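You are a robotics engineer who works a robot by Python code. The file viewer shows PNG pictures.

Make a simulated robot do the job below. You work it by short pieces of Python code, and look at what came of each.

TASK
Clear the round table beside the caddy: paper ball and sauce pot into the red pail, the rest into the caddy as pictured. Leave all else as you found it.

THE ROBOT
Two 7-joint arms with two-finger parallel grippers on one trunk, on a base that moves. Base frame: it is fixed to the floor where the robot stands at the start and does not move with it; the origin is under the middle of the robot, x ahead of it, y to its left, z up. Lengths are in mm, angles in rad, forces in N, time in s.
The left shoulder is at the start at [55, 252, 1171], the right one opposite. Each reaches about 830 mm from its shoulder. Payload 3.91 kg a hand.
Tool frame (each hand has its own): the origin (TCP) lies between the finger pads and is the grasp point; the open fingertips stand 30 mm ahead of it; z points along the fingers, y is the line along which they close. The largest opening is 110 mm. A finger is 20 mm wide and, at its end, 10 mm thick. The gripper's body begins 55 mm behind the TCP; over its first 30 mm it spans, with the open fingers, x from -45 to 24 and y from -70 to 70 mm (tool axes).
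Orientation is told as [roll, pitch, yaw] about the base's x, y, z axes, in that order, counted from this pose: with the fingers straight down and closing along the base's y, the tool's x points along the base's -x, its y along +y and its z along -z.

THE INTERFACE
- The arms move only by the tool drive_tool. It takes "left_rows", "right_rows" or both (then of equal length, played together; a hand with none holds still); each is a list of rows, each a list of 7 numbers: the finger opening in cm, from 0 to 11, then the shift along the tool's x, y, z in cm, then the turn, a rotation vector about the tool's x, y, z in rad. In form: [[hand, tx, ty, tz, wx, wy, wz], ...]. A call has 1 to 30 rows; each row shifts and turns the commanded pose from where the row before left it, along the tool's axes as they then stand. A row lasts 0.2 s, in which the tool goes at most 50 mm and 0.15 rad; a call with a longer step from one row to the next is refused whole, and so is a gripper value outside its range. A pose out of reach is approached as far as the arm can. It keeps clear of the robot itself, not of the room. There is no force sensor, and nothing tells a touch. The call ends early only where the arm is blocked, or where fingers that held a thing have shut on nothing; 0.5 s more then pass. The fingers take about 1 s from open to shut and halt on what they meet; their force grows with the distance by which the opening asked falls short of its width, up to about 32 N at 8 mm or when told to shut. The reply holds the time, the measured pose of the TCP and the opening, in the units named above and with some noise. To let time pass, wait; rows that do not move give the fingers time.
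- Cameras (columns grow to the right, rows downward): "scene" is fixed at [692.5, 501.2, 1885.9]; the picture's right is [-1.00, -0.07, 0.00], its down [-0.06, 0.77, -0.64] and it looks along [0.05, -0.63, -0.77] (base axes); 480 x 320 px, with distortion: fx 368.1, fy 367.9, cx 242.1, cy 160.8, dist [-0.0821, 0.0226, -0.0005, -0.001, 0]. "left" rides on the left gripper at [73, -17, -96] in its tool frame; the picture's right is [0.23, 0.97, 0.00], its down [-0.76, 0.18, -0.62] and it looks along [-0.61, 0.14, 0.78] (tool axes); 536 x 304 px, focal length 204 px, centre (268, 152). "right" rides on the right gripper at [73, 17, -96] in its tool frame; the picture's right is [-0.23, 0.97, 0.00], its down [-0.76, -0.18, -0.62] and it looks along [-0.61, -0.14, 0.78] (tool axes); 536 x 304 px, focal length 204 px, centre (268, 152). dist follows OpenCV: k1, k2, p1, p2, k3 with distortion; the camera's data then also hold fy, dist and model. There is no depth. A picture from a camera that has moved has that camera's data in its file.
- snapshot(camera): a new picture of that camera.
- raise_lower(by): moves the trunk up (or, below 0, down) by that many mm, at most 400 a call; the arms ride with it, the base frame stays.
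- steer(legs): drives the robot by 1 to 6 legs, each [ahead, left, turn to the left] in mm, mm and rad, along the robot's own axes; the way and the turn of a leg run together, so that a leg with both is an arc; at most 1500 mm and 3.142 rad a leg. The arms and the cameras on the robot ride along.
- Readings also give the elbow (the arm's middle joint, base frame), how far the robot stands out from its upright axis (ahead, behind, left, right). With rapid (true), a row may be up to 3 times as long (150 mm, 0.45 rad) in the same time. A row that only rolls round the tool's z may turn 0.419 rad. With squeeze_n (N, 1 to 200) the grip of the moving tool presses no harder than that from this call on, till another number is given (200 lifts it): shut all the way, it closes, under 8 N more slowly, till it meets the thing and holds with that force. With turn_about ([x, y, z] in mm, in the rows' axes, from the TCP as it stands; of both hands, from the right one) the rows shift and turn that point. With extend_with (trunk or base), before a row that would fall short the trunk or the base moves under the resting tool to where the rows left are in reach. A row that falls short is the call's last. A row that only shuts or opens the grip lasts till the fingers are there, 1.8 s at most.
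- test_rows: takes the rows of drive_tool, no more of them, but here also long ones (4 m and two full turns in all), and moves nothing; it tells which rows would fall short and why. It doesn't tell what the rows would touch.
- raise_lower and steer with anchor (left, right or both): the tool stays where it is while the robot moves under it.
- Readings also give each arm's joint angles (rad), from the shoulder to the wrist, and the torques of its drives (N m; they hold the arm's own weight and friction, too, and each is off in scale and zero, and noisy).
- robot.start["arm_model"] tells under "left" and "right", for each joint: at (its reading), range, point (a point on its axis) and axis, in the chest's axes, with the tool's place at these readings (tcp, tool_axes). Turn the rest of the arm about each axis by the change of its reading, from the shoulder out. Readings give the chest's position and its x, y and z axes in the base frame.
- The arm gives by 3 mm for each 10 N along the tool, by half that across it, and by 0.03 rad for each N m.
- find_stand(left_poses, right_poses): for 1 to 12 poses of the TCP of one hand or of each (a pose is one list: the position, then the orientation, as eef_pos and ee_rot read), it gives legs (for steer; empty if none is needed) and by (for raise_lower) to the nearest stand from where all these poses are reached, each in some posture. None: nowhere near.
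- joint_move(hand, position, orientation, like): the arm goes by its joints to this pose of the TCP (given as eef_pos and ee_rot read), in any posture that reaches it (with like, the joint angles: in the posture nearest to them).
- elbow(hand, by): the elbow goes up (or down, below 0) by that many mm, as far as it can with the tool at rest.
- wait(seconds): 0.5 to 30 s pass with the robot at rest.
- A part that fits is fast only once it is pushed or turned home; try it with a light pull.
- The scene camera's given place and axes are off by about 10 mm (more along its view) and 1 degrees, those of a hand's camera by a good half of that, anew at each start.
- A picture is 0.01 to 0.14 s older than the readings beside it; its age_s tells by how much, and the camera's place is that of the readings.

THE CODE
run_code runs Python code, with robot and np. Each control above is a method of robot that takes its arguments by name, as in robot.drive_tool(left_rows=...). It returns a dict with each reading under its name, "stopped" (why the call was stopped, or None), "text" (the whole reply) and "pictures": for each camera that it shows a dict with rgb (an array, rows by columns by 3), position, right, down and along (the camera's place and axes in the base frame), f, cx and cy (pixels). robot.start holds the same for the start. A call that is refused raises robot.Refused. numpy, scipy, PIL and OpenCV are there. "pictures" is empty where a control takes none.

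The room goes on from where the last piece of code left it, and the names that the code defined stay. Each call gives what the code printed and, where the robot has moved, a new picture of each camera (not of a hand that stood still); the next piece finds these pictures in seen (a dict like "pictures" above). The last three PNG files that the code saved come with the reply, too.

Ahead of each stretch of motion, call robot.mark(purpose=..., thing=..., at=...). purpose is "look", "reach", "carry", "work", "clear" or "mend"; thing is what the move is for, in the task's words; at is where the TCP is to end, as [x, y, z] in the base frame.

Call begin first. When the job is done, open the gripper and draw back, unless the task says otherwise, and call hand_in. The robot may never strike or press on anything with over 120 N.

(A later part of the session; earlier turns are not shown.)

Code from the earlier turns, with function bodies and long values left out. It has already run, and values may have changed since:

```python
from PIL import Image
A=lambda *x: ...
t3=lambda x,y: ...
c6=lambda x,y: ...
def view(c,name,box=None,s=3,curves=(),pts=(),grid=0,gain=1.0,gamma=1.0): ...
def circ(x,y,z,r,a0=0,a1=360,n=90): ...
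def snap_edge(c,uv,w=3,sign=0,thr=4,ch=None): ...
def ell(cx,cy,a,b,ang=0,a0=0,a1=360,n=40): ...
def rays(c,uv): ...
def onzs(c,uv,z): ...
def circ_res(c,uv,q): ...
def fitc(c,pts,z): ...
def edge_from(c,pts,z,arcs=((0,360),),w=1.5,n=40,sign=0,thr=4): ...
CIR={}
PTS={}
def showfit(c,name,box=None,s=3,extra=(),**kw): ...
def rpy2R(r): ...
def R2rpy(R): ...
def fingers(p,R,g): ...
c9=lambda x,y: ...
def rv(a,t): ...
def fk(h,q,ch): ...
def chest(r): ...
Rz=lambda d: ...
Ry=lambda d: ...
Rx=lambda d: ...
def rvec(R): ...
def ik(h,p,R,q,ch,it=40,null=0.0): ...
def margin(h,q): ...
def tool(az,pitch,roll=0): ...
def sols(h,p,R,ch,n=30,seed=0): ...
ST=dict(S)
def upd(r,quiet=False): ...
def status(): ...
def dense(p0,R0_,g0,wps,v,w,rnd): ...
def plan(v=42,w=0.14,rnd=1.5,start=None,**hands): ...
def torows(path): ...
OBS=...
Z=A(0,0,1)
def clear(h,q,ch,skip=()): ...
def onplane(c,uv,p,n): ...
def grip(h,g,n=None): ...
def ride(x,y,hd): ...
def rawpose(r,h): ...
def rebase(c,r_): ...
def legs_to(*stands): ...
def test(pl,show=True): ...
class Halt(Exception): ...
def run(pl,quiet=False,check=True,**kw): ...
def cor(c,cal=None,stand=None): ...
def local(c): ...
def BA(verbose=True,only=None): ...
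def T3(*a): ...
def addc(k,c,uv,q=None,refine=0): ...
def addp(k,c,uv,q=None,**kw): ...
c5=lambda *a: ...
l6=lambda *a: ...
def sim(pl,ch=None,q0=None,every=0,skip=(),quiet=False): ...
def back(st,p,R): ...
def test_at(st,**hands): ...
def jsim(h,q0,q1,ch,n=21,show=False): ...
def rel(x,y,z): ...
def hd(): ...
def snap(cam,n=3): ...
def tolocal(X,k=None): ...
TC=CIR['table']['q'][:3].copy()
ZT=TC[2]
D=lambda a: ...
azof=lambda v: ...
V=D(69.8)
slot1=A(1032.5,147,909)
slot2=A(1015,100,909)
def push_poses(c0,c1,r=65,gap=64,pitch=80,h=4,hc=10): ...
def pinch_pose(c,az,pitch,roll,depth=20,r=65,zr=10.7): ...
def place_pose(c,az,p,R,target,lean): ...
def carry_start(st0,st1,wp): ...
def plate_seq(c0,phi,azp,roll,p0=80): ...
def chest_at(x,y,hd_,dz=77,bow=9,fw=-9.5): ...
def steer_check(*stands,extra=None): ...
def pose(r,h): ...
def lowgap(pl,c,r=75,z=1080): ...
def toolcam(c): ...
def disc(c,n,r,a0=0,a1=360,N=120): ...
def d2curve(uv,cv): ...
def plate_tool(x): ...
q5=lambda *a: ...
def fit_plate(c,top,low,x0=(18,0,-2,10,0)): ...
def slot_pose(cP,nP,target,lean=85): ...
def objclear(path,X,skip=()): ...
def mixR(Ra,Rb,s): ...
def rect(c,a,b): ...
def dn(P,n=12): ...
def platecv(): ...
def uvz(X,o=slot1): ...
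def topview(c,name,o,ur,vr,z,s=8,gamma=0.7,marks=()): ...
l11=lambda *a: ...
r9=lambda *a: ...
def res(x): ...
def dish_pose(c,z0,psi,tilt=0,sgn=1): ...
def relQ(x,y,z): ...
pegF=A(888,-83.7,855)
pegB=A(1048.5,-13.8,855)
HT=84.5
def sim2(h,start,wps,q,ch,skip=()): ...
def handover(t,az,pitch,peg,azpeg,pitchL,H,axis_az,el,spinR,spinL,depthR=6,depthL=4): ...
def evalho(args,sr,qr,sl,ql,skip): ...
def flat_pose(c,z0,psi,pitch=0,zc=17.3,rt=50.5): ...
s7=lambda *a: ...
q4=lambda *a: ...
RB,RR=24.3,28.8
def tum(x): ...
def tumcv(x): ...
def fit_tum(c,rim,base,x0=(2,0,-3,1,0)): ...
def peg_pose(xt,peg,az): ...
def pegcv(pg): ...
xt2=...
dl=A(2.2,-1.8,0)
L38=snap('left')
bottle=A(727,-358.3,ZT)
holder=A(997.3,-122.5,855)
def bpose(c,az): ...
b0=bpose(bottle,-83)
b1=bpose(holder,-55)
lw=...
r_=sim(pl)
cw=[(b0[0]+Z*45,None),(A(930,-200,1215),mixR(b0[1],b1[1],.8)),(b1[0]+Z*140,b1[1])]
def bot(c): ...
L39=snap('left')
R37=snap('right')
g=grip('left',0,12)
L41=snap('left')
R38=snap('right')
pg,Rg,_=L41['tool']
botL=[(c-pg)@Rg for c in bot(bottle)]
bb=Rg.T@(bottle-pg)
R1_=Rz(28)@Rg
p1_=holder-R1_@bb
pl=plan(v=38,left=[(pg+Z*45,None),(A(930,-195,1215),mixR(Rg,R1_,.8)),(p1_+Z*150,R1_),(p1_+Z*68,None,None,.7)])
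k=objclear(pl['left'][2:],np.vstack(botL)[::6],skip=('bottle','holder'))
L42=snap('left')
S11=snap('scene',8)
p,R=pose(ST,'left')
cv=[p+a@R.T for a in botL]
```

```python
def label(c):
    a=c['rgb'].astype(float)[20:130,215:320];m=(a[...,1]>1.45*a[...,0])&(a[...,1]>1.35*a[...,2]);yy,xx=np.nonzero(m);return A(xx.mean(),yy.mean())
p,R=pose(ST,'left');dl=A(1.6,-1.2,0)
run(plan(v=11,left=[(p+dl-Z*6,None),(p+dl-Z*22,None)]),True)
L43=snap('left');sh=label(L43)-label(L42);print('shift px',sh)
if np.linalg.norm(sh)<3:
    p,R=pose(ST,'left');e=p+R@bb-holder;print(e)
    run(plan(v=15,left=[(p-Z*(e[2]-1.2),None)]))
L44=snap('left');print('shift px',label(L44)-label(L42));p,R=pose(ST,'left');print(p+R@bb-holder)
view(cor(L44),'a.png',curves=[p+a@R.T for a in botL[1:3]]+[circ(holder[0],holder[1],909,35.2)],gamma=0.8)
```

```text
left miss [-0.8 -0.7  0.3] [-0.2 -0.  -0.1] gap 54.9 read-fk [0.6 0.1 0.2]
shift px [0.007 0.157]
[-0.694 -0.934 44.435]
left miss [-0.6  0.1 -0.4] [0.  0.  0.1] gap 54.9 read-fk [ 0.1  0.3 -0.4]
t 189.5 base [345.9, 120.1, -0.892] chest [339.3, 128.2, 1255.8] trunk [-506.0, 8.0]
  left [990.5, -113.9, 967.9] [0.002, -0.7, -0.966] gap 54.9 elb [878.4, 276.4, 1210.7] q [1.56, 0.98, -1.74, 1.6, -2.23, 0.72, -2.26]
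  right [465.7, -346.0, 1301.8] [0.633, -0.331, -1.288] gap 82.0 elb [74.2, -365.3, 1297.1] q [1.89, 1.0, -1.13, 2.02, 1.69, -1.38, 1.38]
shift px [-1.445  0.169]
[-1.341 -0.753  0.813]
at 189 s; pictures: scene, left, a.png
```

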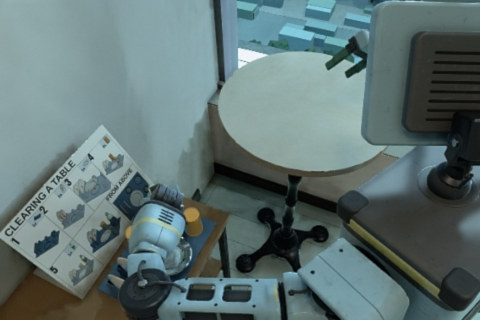

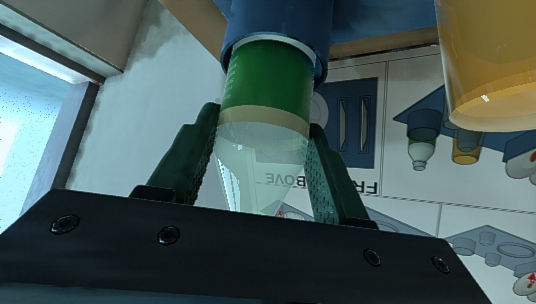

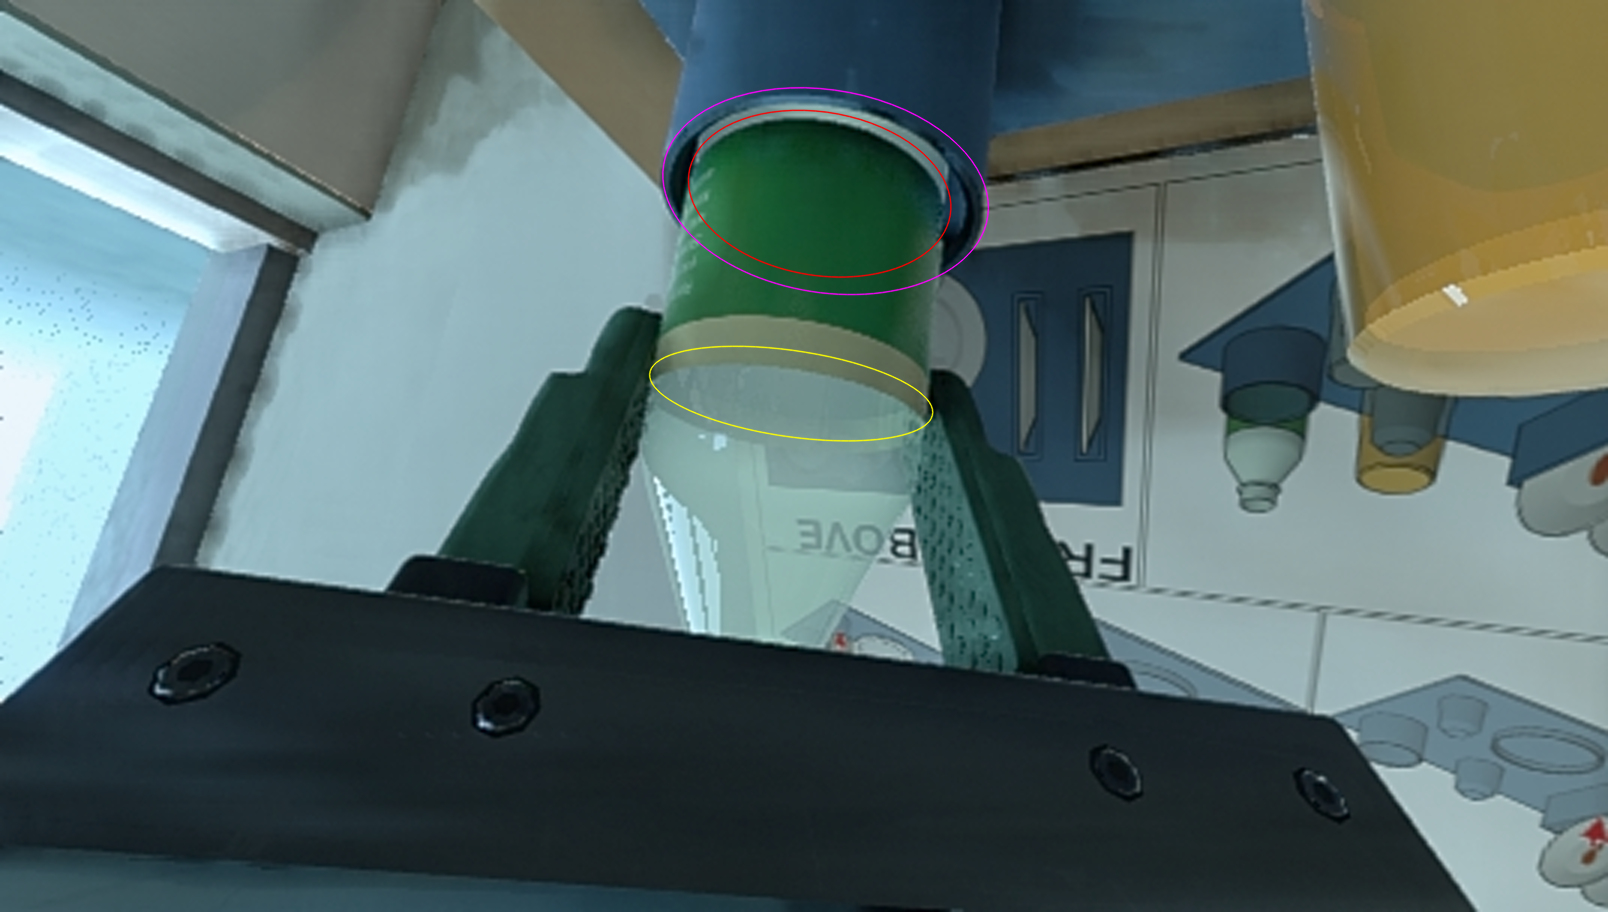

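```python
p,R=pose(ST,'left');end=A(800,-90,1210)
robot.mark(purpose='clear',thing='bottle',at=end.tolist())
grip('left',8.0)
pl=plan(left=[(p-R[:,2]*95,None,None,0.7),(end,tool(-28,80),8.6)]);sim(pl,skip=('bottle',));run(pl)
L45=snap('left');S12=snap('scene',6)
cad=np.array([PTS[k]['q'] for k in('cadFR','cadFL','cadBL')])
cv=[dn(cad),circ(946.8,20,872.5,67),circ(pegF[0],pegF[1],855,RR),circ(pegF[0],pegF[1],855+HT,RB),circ(pegB[0],pegB[1],855+HT,RB),circ(holder[0],holder[1],855+154,16),disc(slot1+Z*11-V*5,V,65.2),disc(slot2+Z*11-V*5,V,65.2),circ(*CIR['pailtop']['q'])]
view(cor(L45),'a.png',curves=cv,gamma=0.8);view(cor(S12),'b.png',curves=[circ(*TC,300),np.array([[159,190],[102,124],[-1,236.5],[82.5,299.5]])],gamma=0.8)
```

```text
left gap 80.2 pos [990.4, -113.9, 967.9]
left rows 11 err 0.000 margin 0.27 q2min 0.77 clear (40, 'cam/pegF') q [ 2.04  0.77 -1.53  1.84 -1.46  1.74 -1.67] elb [ 866.  212. 1332.]
left miss [-0.1  1.   0.4] [-0.3 -0.   0. ] gap 86.2 read-fk [0.5 0.1 0.2]
t 192.8 base [345.9, 120.1, -0.892] chest [339.4, 129.4, 1256.3] trunk [-506.0, 8.0]
  left [800.4, -88.9, 1210.6] [-0.003, -0.178, -0.487] gap 86.2 elb [865.2, 212.4, 1330.5] q [2.03, 0.77, -1.52, 1.84, -1.47, 1.74, -1.67]
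  right [465.9, -345.9, 1301.9] [0.634, -0.333, -1.289] gap 82.0 elb [74.2, -365.3, 1297.1] q [1.89, 1.0, -1.13, 2.02, 1.68, -1.38, 1.38]
at 193 s; pictures: scene, left, a.png, b.png
```

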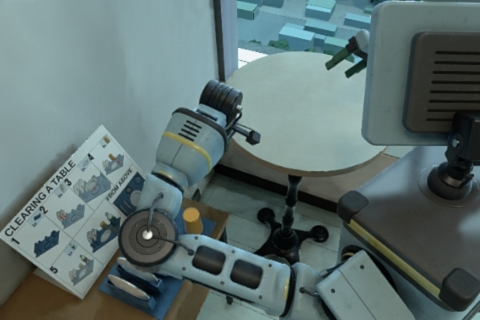

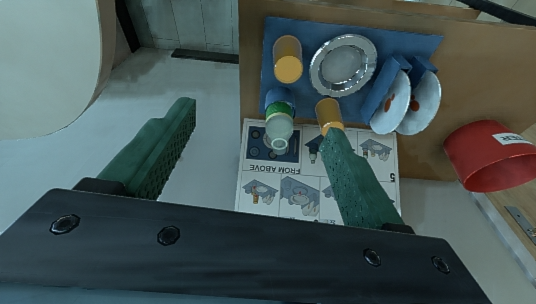

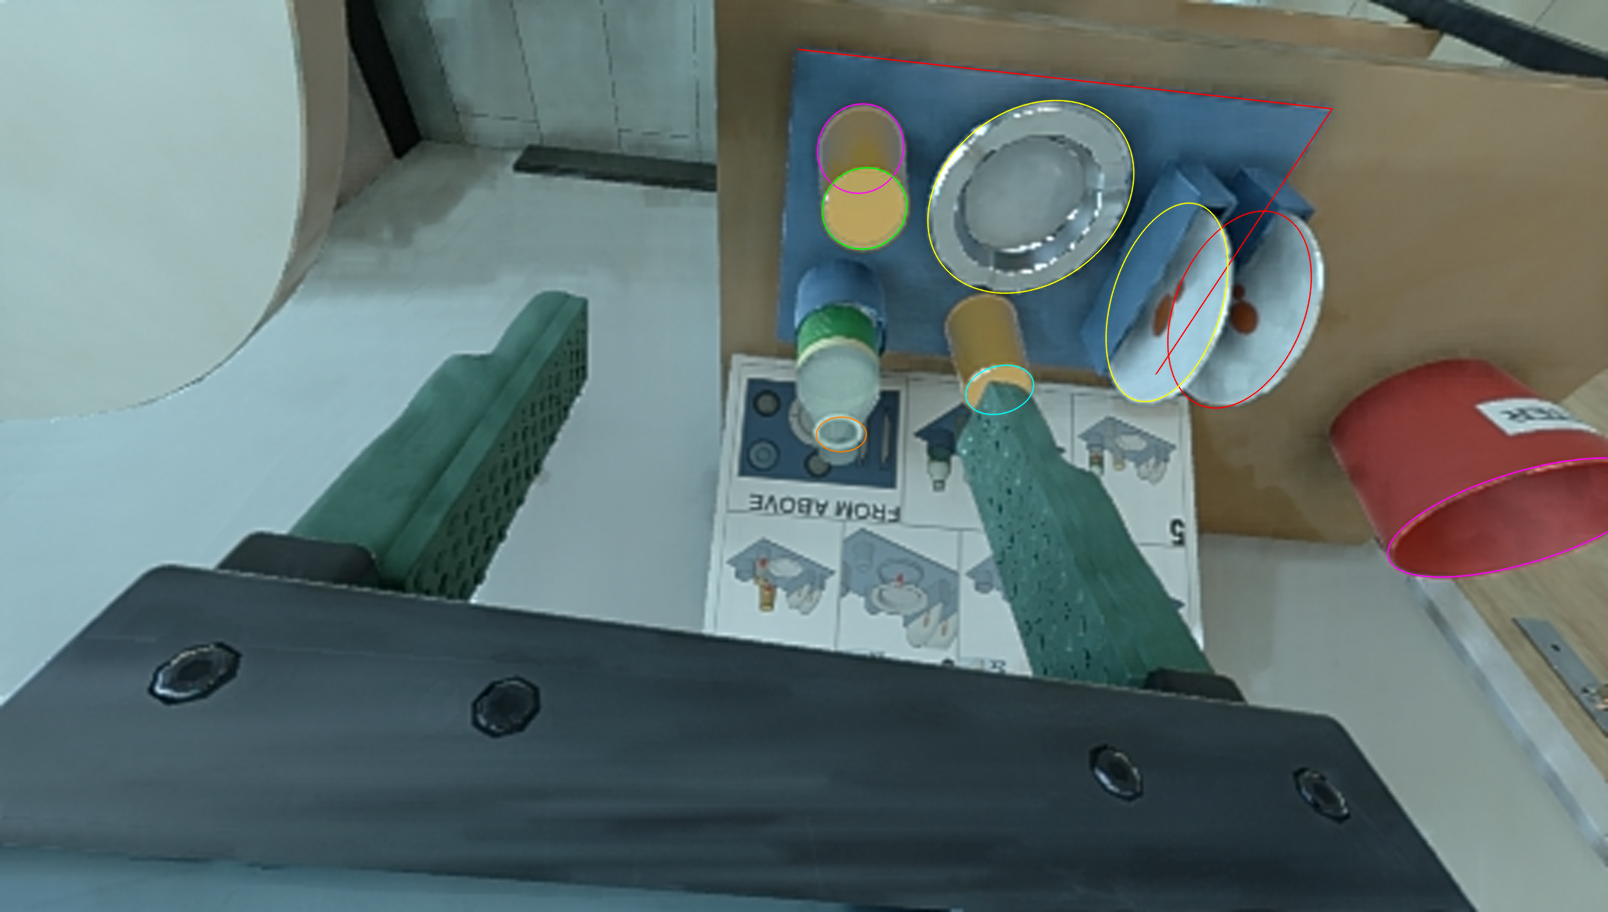

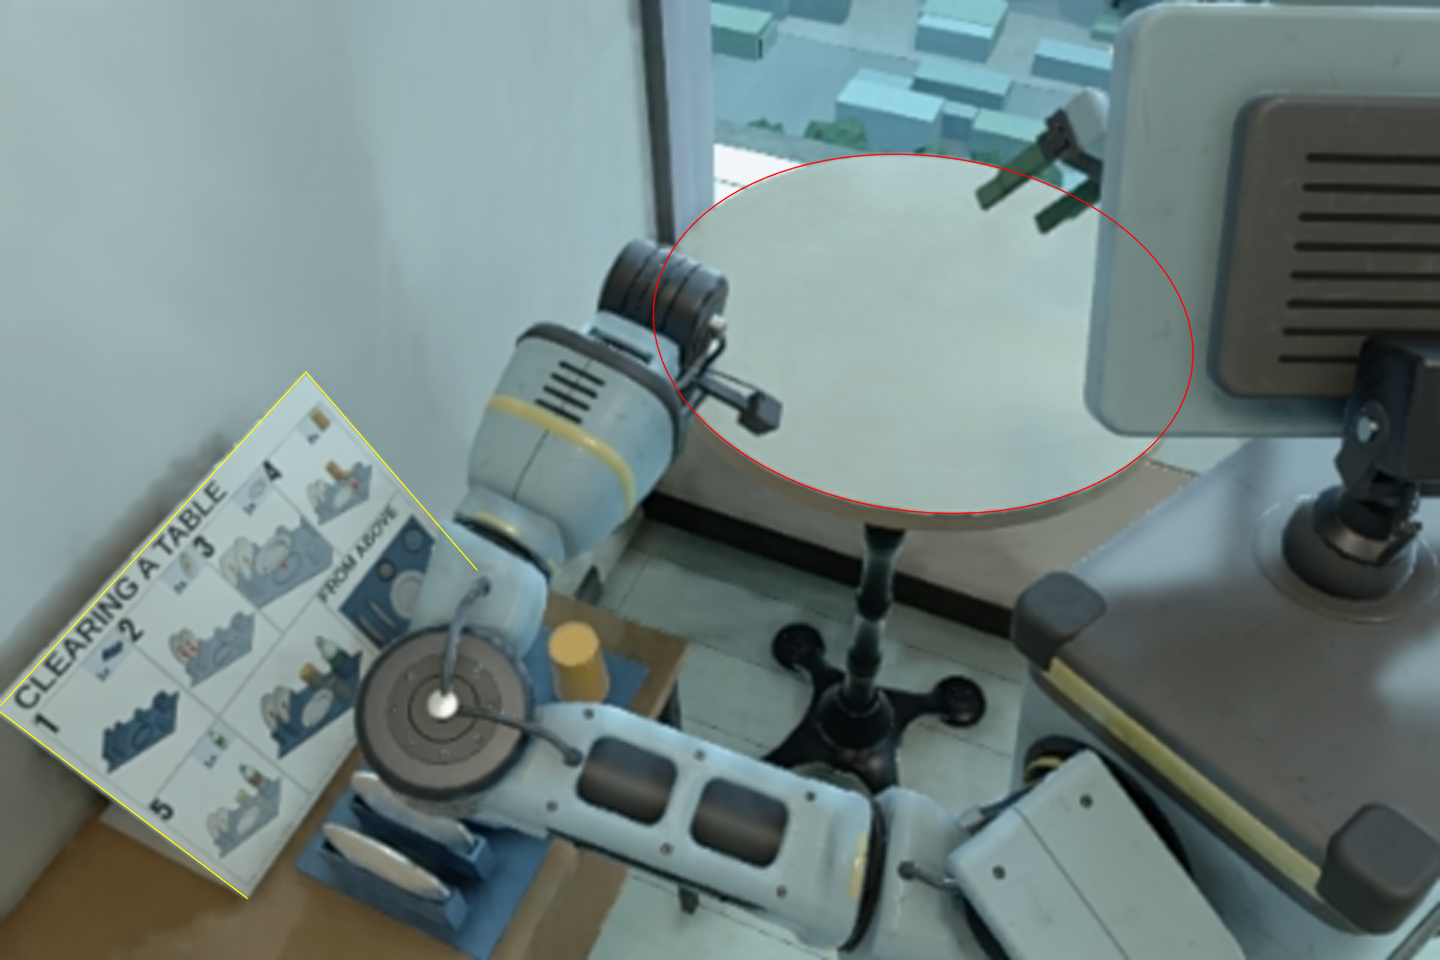

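Request:
hand_in()

```text
Handed in.
```

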